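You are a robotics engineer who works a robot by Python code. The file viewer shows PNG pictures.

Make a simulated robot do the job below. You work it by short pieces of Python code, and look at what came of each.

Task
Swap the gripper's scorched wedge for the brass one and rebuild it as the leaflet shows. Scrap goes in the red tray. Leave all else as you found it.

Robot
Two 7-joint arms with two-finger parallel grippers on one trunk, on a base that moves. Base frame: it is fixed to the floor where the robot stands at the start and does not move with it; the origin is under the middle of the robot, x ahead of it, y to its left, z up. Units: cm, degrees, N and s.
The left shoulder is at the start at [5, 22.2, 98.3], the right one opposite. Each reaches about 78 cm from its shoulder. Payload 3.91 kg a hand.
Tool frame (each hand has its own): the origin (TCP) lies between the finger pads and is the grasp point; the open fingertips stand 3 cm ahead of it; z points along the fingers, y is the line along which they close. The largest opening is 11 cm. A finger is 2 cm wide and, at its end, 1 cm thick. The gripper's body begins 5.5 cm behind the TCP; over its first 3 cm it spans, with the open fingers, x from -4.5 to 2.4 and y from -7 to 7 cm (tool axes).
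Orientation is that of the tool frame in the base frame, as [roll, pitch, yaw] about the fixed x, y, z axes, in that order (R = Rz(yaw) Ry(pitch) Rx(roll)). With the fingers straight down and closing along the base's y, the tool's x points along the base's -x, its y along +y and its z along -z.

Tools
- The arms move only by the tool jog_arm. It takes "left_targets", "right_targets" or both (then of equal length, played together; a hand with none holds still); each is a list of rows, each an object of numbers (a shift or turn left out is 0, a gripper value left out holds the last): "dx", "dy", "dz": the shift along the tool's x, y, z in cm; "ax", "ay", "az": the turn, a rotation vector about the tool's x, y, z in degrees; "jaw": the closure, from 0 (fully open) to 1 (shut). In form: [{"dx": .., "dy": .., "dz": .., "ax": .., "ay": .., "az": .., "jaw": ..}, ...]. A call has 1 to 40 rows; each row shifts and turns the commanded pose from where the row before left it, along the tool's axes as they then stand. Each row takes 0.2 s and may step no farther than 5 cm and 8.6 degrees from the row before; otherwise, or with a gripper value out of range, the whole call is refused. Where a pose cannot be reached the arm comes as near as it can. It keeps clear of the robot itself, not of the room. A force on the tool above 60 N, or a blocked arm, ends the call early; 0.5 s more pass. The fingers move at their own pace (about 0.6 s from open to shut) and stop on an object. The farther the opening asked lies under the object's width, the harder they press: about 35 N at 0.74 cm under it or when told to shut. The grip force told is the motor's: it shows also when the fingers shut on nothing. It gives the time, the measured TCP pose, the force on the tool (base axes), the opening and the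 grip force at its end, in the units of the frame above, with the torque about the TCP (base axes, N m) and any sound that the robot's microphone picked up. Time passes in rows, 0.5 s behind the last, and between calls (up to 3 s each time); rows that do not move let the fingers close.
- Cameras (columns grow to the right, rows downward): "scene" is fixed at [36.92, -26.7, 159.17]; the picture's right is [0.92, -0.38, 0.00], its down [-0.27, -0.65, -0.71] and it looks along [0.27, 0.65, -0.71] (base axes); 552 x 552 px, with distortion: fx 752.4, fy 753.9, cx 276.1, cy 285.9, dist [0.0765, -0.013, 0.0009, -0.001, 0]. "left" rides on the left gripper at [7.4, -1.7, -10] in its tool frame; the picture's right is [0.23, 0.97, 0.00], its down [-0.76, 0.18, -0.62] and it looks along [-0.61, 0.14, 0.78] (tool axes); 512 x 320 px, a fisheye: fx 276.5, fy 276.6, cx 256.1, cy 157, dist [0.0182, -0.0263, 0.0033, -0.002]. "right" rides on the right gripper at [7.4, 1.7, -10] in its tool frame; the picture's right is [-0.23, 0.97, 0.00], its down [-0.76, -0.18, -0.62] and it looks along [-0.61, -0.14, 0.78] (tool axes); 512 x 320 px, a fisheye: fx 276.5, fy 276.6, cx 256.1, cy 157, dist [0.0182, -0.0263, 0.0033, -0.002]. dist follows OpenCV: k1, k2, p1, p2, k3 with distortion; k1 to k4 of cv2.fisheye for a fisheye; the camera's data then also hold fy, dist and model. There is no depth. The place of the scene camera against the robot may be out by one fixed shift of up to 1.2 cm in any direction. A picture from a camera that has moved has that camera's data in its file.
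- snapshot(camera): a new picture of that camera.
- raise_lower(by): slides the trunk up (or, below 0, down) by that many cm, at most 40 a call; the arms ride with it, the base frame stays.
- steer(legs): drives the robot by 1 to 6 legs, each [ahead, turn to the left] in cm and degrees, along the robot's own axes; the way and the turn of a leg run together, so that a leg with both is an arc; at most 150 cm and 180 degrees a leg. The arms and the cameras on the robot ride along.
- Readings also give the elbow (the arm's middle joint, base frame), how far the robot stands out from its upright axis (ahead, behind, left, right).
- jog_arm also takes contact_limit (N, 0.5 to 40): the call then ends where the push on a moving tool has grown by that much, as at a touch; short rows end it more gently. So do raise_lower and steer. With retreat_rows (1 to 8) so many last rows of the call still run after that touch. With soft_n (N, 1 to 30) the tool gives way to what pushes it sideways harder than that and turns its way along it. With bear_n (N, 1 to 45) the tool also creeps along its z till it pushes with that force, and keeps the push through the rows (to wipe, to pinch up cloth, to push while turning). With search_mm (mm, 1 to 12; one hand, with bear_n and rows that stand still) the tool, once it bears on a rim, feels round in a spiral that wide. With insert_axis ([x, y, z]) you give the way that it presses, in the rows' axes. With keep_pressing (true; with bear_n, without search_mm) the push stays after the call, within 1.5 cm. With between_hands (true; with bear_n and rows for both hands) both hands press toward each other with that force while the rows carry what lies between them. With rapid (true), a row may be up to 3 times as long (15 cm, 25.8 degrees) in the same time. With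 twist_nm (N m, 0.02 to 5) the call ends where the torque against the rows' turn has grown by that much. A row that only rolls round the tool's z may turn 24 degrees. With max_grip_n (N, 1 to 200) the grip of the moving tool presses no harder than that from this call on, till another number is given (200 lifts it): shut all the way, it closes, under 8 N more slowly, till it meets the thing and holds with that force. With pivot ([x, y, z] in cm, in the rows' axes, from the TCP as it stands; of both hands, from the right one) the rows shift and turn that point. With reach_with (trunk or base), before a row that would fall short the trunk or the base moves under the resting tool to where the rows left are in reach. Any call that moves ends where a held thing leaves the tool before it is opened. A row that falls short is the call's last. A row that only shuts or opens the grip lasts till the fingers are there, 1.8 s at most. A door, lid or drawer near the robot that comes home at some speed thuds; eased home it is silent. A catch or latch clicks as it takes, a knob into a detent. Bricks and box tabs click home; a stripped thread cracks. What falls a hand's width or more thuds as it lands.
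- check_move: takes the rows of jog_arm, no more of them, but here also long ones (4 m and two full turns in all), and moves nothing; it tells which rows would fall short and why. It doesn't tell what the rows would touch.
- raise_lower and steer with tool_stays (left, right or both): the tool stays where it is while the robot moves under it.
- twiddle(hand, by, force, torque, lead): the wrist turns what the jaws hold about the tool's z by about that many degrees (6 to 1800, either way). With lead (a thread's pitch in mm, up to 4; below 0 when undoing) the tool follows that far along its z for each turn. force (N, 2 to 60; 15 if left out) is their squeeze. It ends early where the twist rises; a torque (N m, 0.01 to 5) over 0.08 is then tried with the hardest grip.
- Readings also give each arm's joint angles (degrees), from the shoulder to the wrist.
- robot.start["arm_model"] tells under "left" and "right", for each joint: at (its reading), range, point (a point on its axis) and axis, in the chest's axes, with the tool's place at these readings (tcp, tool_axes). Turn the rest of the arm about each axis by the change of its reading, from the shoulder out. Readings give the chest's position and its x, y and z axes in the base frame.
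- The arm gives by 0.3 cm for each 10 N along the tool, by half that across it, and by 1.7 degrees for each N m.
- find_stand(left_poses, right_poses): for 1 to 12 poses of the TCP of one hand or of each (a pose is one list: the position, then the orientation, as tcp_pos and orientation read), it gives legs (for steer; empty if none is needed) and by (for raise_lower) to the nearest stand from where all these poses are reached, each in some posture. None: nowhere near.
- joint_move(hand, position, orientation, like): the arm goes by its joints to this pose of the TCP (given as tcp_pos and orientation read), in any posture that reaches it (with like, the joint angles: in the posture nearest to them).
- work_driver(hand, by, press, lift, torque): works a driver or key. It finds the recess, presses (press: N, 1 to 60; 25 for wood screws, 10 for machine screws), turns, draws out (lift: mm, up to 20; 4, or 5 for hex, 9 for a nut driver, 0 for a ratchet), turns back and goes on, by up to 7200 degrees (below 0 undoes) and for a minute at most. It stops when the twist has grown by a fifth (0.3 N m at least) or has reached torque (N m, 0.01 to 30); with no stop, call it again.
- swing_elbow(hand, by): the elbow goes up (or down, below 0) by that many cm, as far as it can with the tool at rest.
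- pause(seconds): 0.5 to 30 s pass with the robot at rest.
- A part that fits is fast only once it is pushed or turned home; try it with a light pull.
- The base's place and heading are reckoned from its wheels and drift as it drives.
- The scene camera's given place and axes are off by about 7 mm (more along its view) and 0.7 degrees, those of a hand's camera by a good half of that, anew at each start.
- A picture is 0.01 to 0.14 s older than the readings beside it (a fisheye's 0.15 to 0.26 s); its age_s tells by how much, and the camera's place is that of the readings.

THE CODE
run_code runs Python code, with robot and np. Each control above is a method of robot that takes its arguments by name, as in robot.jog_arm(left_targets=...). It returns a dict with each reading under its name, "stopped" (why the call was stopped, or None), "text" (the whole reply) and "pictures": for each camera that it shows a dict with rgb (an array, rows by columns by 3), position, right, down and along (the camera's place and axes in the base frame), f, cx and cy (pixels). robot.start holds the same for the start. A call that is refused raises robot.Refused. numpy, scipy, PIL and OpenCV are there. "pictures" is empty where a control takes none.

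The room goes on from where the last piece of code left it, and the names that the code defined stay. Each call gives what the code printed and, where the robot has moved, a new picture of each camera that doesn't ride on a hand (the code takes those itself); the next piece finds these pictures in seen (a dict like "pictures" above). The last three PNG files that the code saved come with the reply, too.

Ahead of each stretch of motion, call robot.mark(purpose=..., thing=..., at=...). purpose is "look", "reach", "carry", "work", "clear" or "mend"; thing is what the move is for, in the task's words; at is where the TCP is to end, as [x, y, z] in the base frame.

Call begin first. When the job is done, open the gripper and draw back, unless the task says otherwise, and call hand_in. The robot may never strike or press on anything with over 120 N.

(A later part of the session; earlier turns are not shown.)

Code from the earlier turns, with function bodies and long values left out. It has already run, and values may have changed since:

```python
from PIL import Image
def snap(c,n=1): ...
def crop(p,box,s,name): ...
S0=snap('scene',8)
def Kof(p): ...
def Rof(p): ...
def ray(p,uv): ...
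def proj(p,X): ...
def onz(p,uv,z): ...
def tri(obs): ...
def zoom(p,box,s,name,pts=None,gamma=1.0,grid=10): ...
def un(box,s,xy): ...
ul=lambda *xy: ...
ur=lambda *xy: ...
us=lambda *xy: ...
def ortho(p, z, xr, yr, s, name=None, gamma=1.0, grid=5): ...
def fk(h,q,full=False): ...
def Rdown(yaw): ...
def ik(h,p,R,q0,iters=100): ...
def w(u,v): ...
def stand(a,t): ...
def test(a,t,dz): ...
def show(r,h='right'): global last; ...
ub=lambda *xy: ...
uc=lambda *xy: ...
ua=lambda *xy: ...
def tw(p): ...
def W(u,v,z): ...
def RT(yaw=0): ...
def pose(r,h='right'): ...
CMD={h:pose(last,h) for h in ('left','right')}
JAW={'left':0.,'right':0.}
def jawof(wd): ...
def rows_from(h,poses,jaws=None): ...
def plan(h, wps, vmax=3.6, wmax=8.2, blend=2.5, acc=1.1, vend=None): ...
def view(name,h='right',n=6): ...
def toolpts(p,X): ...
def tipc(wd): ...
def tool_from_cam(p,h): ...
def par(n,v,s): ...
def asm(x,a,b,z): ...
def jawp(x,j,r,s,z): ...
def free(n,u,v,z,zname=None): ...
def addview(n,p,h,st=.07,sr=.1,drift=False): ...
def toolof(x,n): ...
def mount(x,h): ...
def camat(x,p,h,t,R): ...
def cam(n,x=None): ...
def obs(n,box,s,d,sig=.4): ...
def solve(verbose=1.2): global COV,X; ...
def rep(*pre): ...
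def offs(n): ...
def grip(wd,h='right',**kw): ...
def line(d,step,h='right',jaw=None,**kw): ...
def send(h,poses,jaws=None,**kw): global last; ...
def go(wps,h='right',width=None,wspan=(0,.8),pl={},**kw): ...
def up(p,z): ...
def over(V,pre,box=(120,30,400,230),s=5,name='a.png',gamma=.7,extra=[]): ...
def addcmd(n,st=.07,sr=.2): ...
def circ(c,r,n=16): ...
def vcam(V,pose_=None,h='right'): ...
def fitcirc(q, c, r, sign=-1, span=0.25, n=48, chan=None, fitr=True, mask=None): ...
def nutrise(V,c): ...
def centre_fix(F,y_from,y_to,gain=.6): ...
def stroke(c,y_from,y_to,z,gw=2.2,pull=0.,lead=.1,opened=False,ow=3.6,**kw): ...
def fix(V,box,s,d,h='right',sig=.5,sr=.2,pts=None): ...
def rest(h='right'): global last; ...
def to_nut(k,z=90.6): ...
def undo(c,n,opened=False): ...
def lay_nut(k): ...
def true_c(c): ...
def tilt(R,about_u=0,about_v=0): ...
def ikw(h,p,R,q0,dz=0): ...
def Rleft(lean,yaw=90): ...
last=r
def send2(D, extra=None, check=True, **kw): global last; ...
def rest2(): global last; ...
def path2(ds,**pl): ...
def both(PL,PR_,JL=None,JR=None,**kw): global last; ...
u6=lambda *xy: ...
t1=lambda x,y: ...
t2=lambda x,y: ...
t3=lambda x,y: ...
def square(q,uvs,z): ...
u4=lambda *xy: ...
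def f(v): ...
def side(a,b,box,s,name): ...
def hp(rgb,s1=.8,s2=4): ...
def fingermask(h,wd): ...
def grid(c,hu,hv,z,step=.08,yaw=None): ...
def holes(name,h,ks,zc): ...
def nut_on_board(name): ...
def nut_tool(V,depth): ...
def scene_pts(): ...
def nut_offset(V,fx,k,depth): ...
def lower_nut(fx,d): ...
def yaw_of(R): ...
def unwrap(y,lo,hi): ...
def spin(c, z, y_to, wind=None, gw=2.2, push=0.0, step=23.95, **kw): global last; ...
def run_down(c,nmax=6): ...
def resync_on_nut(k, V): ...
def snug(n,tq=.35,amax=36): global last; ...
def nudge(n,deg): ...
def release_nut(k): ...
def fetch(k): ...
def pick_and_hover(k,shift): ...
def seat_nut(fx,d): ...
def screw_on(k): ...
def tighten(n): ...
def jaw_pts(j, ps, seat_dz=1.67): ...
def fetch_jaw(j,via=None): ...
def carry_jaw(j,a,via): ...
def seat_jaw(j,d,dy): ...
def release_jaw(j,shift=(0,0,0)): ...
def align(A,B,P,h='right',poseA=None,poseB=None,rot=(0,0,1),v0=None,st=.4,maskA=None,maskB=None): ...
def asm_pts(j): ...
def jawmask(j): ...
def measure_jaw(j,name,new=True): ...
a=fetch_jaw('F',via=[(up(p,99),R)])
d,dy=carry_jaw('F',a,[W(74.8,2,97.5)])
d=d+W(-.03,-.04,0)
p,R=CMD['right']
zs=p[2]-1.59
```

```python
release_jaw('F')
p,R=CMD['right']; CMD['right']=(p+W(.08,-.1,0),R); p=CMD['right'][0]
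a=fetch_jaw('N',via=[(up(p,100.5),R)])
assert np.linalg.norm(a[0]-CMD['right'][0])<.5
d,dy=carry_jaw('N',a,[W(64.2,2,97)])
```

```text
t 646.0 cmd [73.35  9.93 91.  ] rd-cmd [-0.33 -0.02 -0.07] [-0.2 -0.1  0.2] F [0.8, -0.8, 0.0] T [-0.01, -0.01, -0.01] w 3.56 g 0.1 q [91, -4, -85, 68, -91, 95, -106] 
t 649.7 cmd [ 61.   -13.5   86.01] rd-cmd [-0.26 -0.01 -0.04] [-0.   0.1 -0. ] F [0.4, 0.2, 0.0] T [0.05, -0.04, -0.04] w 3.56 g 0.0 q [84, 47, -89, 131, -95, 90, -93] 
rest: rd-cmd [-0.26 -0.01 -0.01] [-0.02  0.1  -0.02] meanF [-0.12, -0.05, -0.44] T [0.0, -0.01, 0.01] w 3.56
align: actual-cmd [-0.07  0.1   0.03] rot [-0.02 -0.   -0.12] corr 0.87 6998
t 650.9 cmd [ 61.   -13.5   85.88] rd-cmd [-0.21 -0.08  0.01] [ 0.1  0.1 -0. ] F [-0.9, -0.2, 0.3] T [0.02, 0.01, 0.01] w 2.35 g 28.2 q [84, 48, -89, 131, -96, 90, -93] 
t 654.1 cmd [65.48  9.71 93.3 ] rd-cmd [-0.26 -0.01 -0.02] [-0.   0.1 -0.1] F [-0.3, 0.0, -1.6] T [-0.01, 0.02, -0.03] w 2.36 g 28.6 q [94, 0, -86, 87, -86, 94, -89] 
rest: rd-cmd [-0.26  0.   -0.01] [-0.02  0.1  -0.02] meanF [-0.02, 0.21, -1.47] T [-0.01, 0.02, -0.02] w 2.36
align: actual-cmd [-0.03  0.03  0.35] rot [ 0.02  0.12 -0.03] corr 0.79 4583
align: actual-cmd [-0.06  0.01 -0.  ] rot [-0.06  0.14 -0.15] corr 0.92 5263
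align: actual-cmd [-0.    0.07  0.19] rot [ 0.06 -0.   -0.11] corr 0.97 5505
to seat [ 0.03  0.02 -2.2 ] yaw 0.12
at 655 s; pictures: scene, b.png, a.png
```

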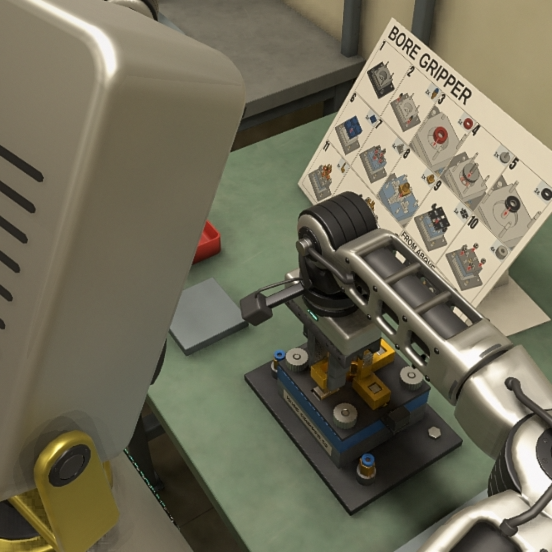

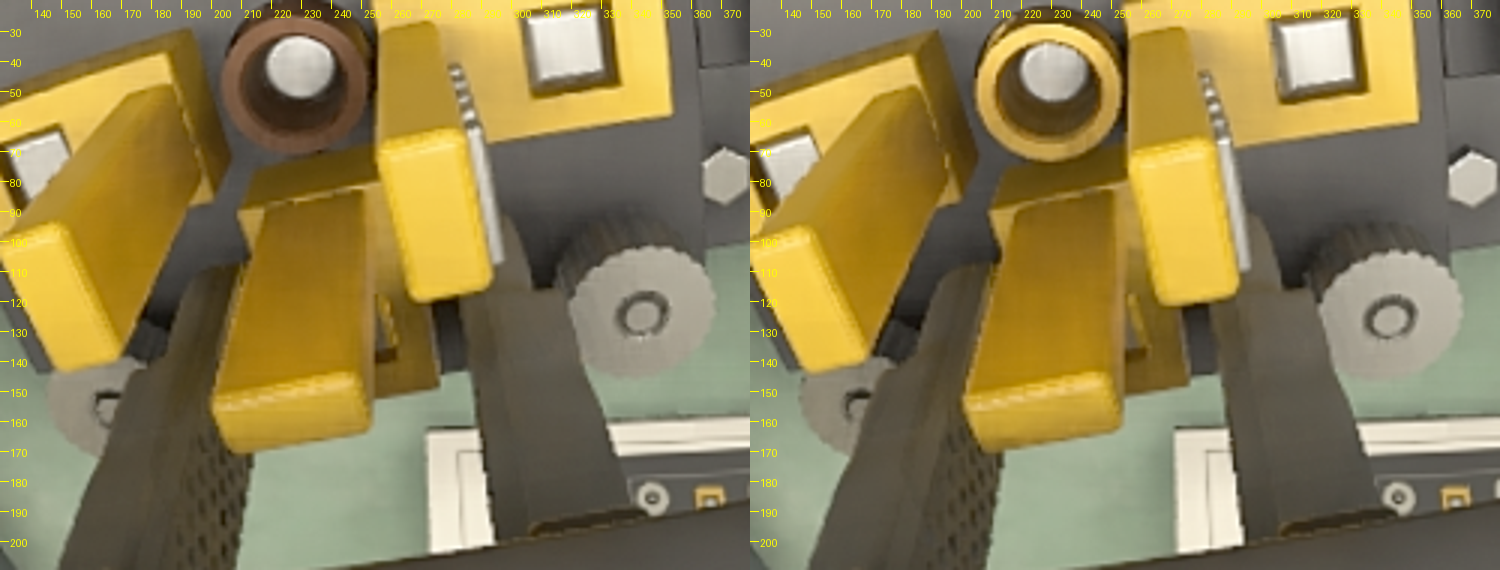

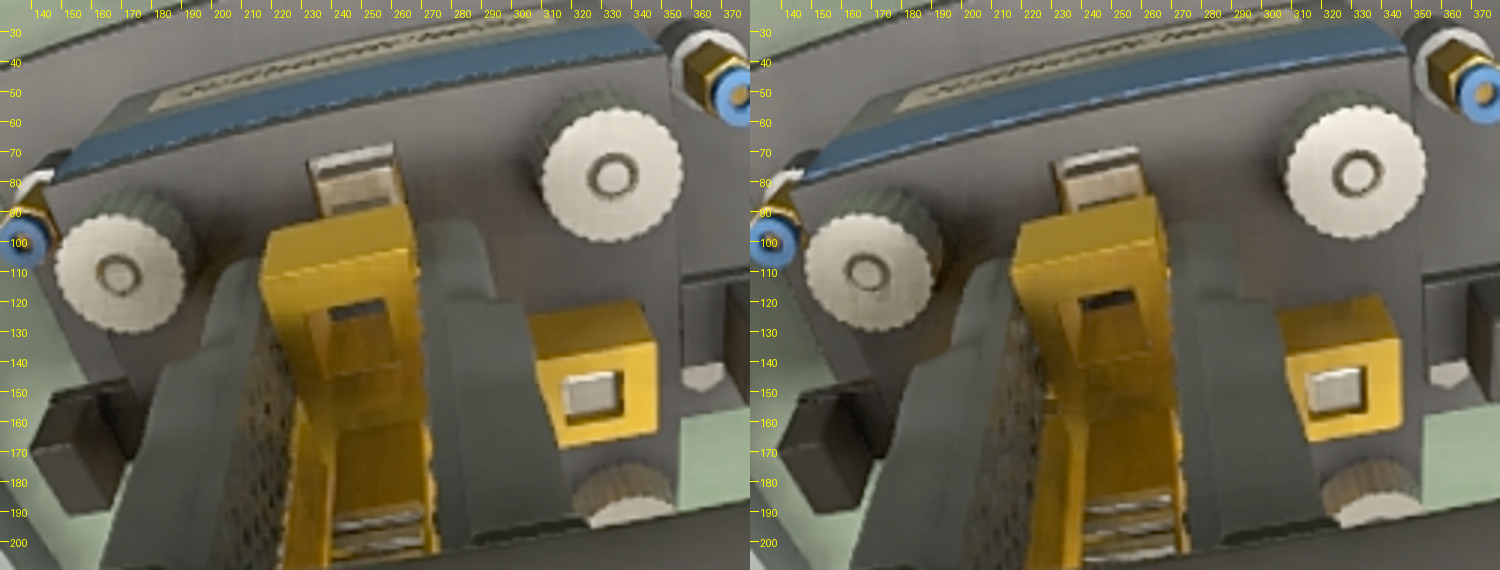

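```python
print(d,dy)
zs=seat_jaw('N',d,dy)
print(zs)
rest(); d2,_=measure_jaw('N','rN2'); print(d2,_)
side('gN1','rN2',(130,20,380,210),3,'a.png')
```

```text
[ 0.02439479  0.0288522  -2.20238609] 0.12478829982763773
t 655.5 cmd [65.51  9.73 93.05] rd-cmd [-0.16 -0.13 -0.23] [-0.   0.1 -0.1] F [-0.1, 1.3, -1.2] T [0.03, 0.05, 0.0] w 2.36 g 27.7 q [94, 0, -86, 87, -86, 94, -89] 
t 659.1 cmd [65.51  9.73 91.03] rd-cmd [-0.23 -0.1   0.05] [ 0.1  0.1 -0.1] F [-0.6, 0.5, 0.7] T [0.02, 0.0, -0.01] w 2.36 g 28.6 q [92, 0, -88, 88, -88, 92, -89] stopped in row 15 (right hand): the force on the tool changed by as much as was asked; the commanded pose now lies on the row's line, as far along as the tool got
above seat -0.07
91.09761391027052
rest: rd-cmd [-0.23 -0.1   0.05] [-0.02  0.1  -0.14] meanF [0.48, 0.16, 0.12] T [0.01, -0.02, 0.02] w 2.36
align: actual-cmd [-0.1   0.02  0.4 ] rot [ 0.06  0.14 -0.07] corr 0.43 4583
align: actual-cmd [-0.   -0.01  0.04] rot [ 0.05 -0.07 -0.25] corr 0.96 5263
align: actual-cmd [0.06 0.06 0.21] rot [ 0.17 -0.22 -0.19] corr 0.94 5347
to seat [-0.14  0.01  0.08] yaw 0.06
[-0.13681079 -0.01780486  0.07965204] 0.062242486134504386
at 660 s; pictures: scene, a.png
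```

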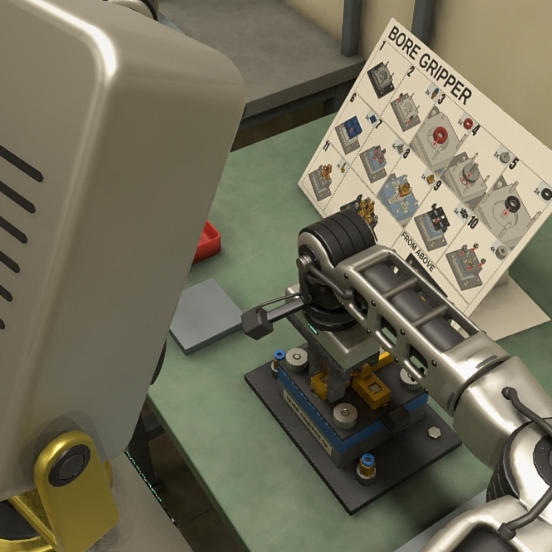

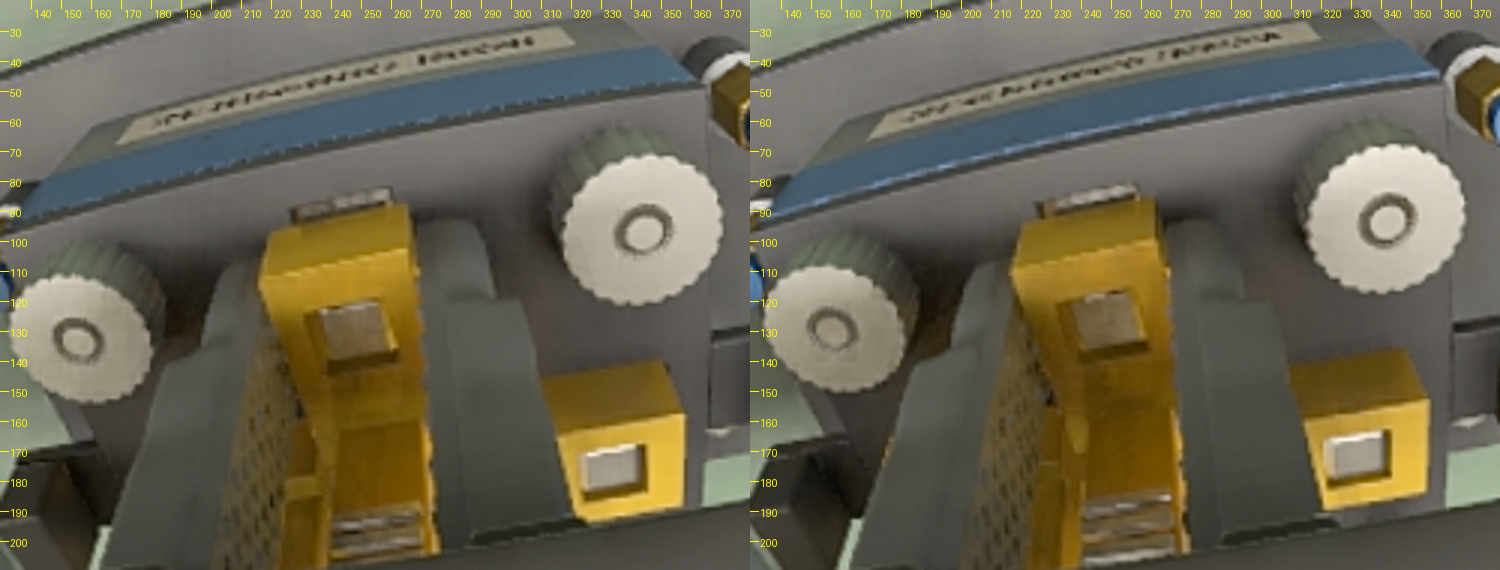

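```python
print({h:(tw(CMD[h][0]).round(2)) for h in CMD})
```

```text
{'left': array([ 60.,  40., 104.]), 'right': array([65.51,  9.73, 91.03])}
at 660 s; pictures: none, as the robot has not moved
```

```python
release_jaw('N')
p,R=CMD['right']
robot.mark(purpose='clear',thing='the rebuilt gripper',at=W(58,-10,108).round(1).tolist())
# check when the opening begins relative to height
poses,f=plan('right',[(up(p,102),R),(W(58,-10,108),R)])
print([(tw(q[0]).round(1).tolist(),round(x,2)) for q,x in zip(poses,f)])
print(last['right_grip_width'], last['right_contact_force'])
```

```text
t 660.2 cmd [65.51  9.73 91.03] rd-cmd [-0.24 -0.1   0.05] [-0.   0.1 -0.1] F [0.5, -0.2, 0.2] T [0.01, 0.01, -0.01] w 3.56 g 0.1 q [92, 0, -88, 88, -88, 92, -89] 
[([65.5, 9.7, 91.8], np.float64(0.02)), ([65.5, 9.7, 93.6], np.float64(0.08)), ([65.5, 9.7, 96.6], np.float64(0.17)), ([65.5, 9.7, 100.1], np.float64(0.28)), ([64.9, 8.1, 102.4], np.float64(0.39)), ([63.7, 5.0, 103.4], np.float64(0.49)), ([62.5, 1.8, 104.4], np.float64(0.6)), ([61.3, -1.4, 105.4], np.float64(0.71)), ([60.1, -4.5, 106.3], np.float64(0.81)), ([59.2, -6.9, 107.1], np.float64(0.9)), ([58.5, -8.6, 107.6], np.float64(0.95)), ([58.1, -9.7, 107.9], np.float64(0.99)), ([58.0, -10.0, 108.0], np.float64(1.0))]
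3.56 [0.5, -0.2, 0.2]
at 660 s; pictures: scene, b.png
```

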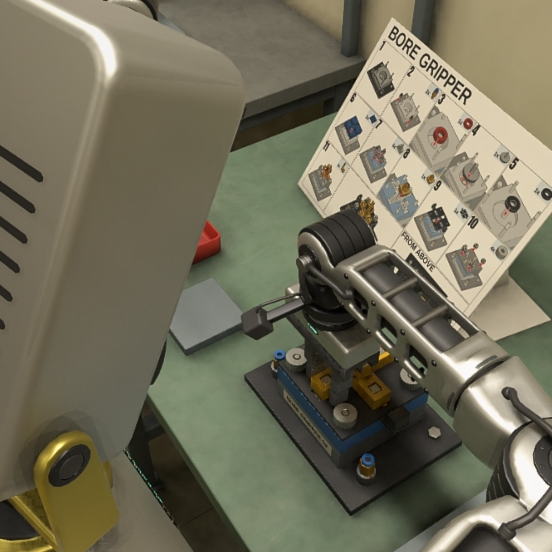

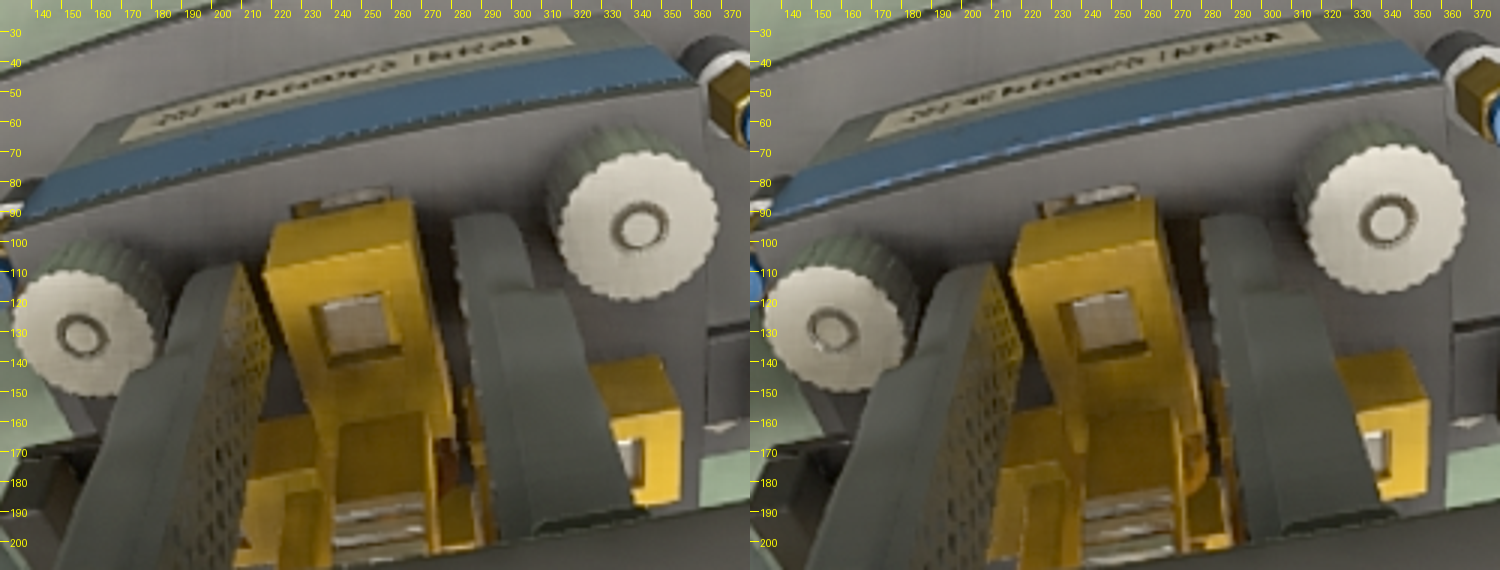

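```python
robot.mark(purpose='clear',thing='the rebuilt gripper',at=W(58,-10,108).round(1).tolist())
poses,f=plan('right',[(up(p,102),R),(W(58,-10,108),R)])
def ramp(h): 
    j0=JAW[h]; return [float(j0*(1-np.clip((x-.35)/(.9-.35),0,1))) for x in f]
r=both([CMD['left']]*len(poses),poses,ramp('left'),ramp('right'))
Sf=snap('scene',8)
a=crop(S0,(235,295,475,520),3,'a.png'); b=crop(Sf,(235,295,475,520),3,'b.png')
Image.fromarray(np.hstack([np.array(a),np.array(b)])).save('a.png')
Image.fromarray(np.hstack([S0['rgb'],Sf['rgb']])).save('b.png')
Vr=snap('right',4); Vl=snap('left',4)
Image.fromarray(np.hstack([Vl['rgb'],Vr['rgb']])).resize((1536,480),Image.LANCZOS).save('c.png')
```

```text
t 663.2 []
  left cmd [ 60.  40. 104.] rd-cmd [-0.27  0.15 -0.15] [-0.2  0.1  0.1] F [0.0, 0.8, 0.3] w 10.97 q [111, 80, -83, 108, 104, -115, 88]
  right cmd [ 58. -10. 108.] rd-cmd [-0.23 -0.05 -0.01] [-0.3 -0.1 -0.2] F [-0.1, -0.3, -0.3] w 10.96 q [119, 37, -79, 119, -55, 102, -88]
at 663 s; pictures: scene, a.png, b.png, c.png
```

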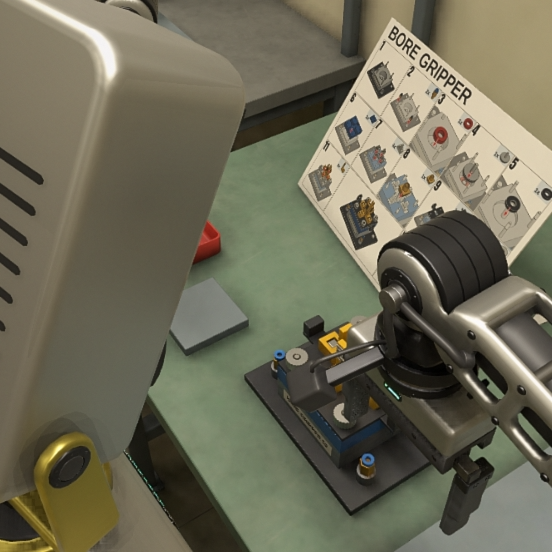

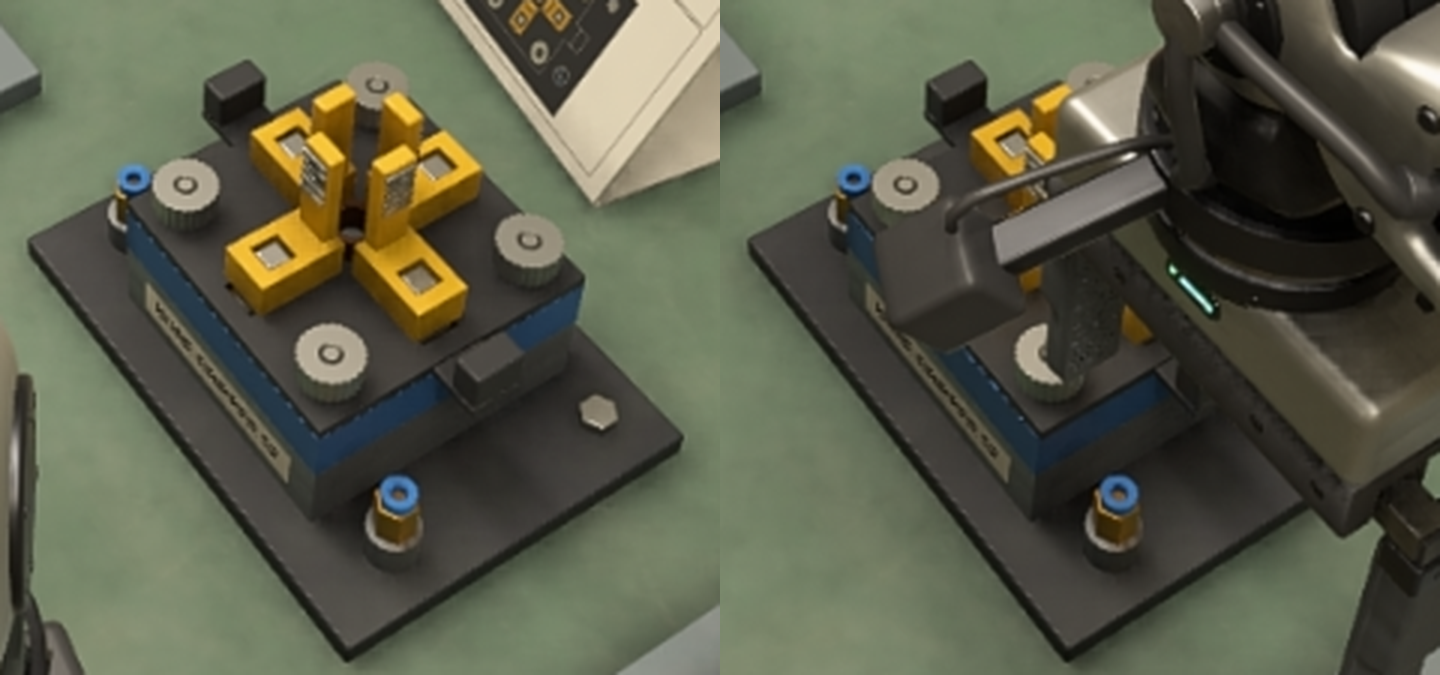

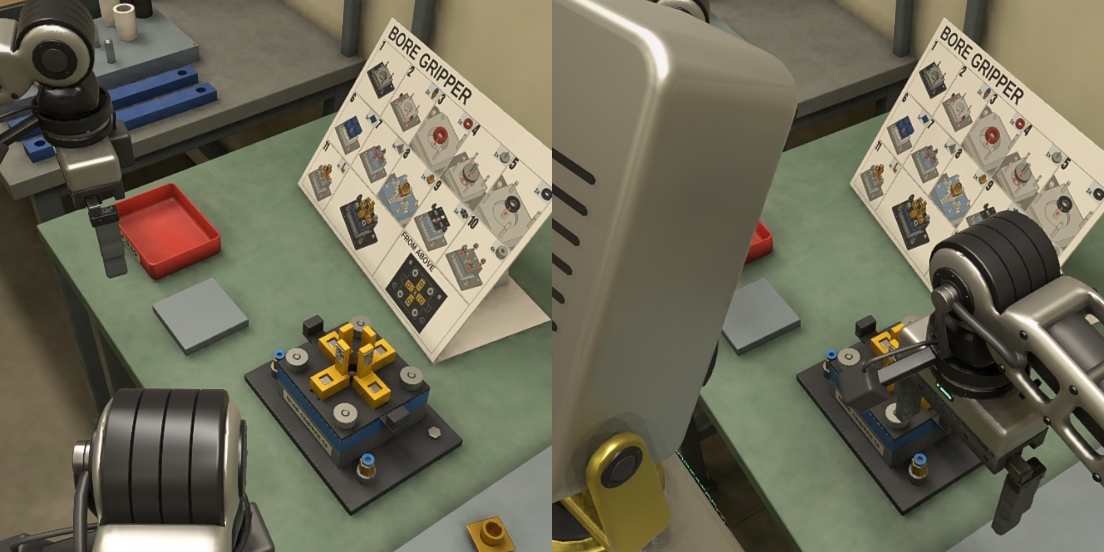

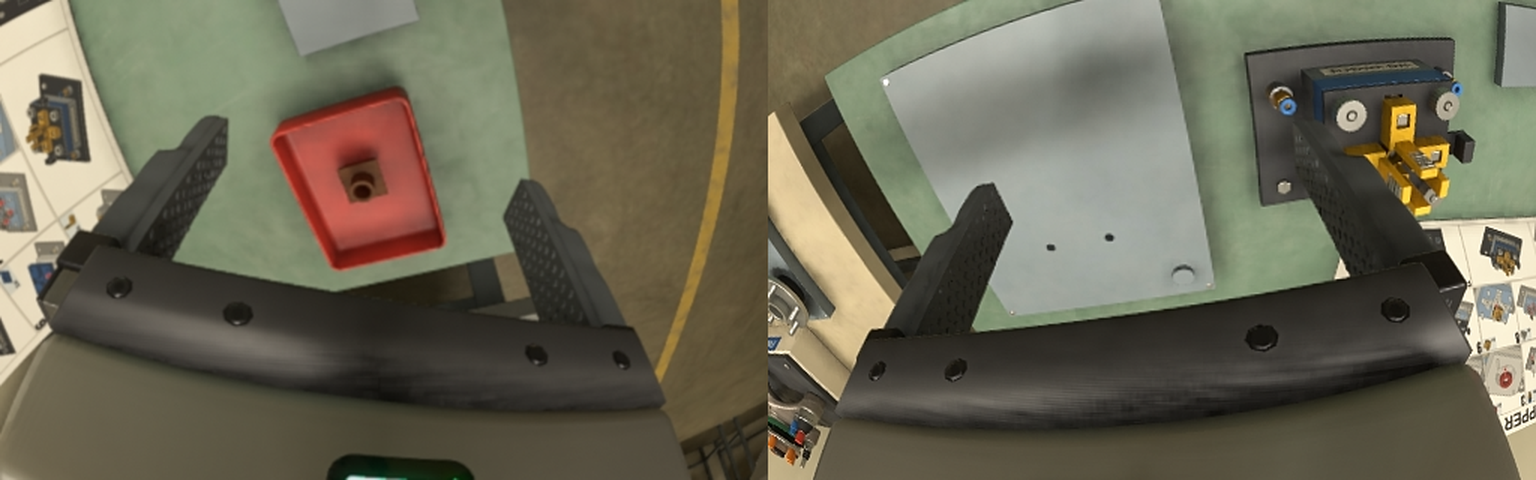

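```python
Vr=snap('right',10)
crop(Vr,(310,10,490,170),6,'a.png')
Vl=snap('left',8)
crop(Vl,(170,45,310,190),5,'b.png')
print(last['text'][:1500])
```

```text
t: 663.2
left_tcp_pos: [51.85, 49.91, 103.85]
left_orientation: [-180.0, -0.2, -109.4]
left_contact_force: [0.0, 0.8, 0.3]
left_wrist_torque: [-0.02, -0.03, -0.02]
left_grip_width: 10.97
left_grasp_force: 0.1
left_joint angles: [111.4, 80.0, -82.9, 108.5, 103.7, -115.2, 88.4]
left_elbow: [26.37, 55.96, 110.1]
right_tcp_pos: [58.64, 0.13, 107.99]
right_orientation: [-179.7, 0.0, -169.5]
right_contact_force: [-0.1, -0.3, -0.3]
right_wrist_torque: [0.0, -0.03, 0.0]
right_grip_width: 10.96
right_grasp_force: 0.1
right_joint angles: [119.1, 36.8, -78.7, 118.9, -54.9, 102.5, -88.2]
right_elbow: [63.01, -27.62, 119.5]
left joints allow a turn about the tool's z of: [260.0, -80.0]
right joints allow a turn about the tool's z of: [290.0, -90.0]
trunk travel left (down, up): [-31.6, 16.6]
robot x, y, heading: [28.09, 3.46, 14.0]
stands out: [40.9, 29.3, 57.3, 44.8]
chest position: [27.86, 3.63, 107.26]
chest axes: [[0.9699, 0.2435, 0.0002], [-0.2435, 0.9699, 0.0], [-0.0002, 0.0, 1.0]]
at 663 s; pictures: a.png, b.png
```

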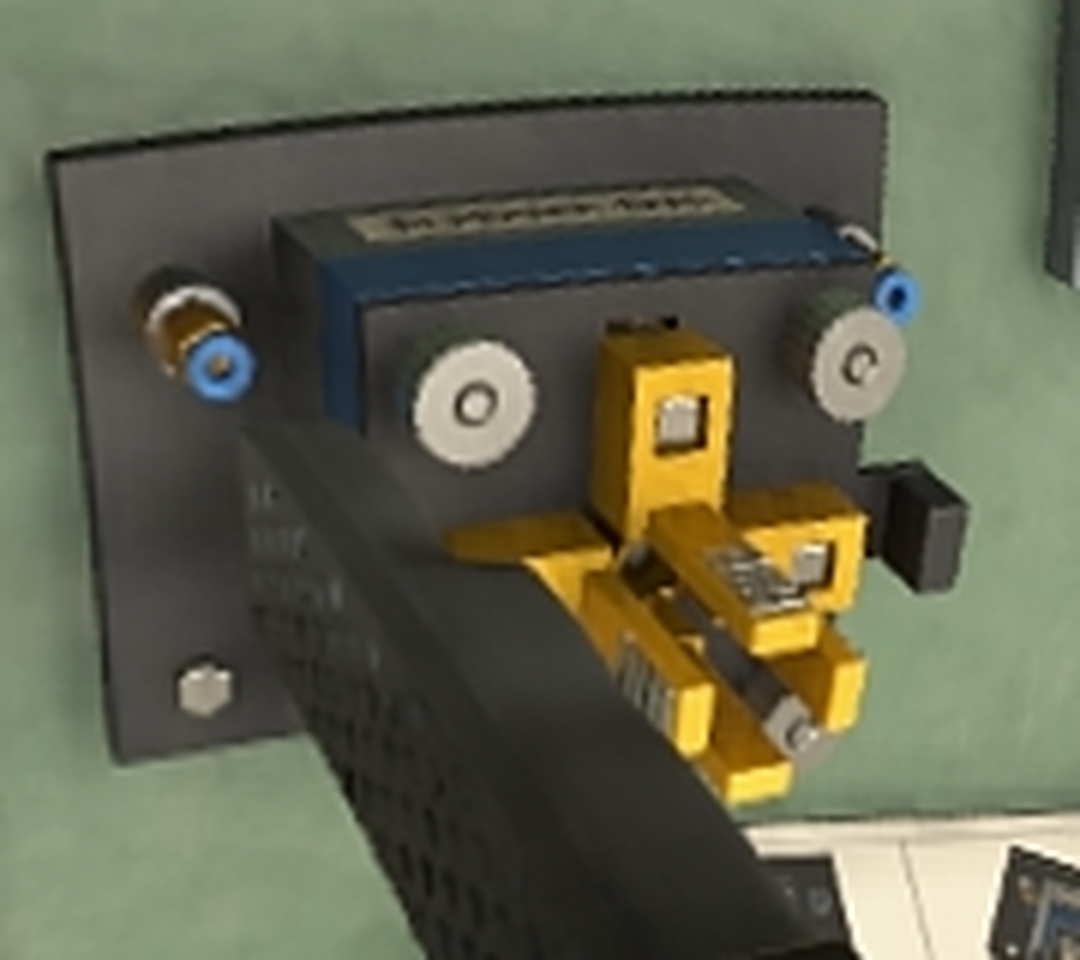

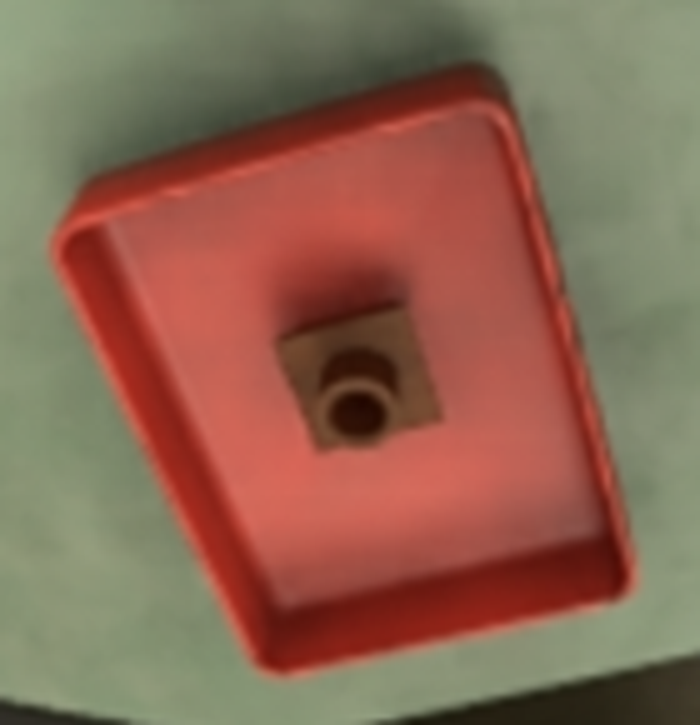

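Request:
hand_in()

```text
Handed in.
```

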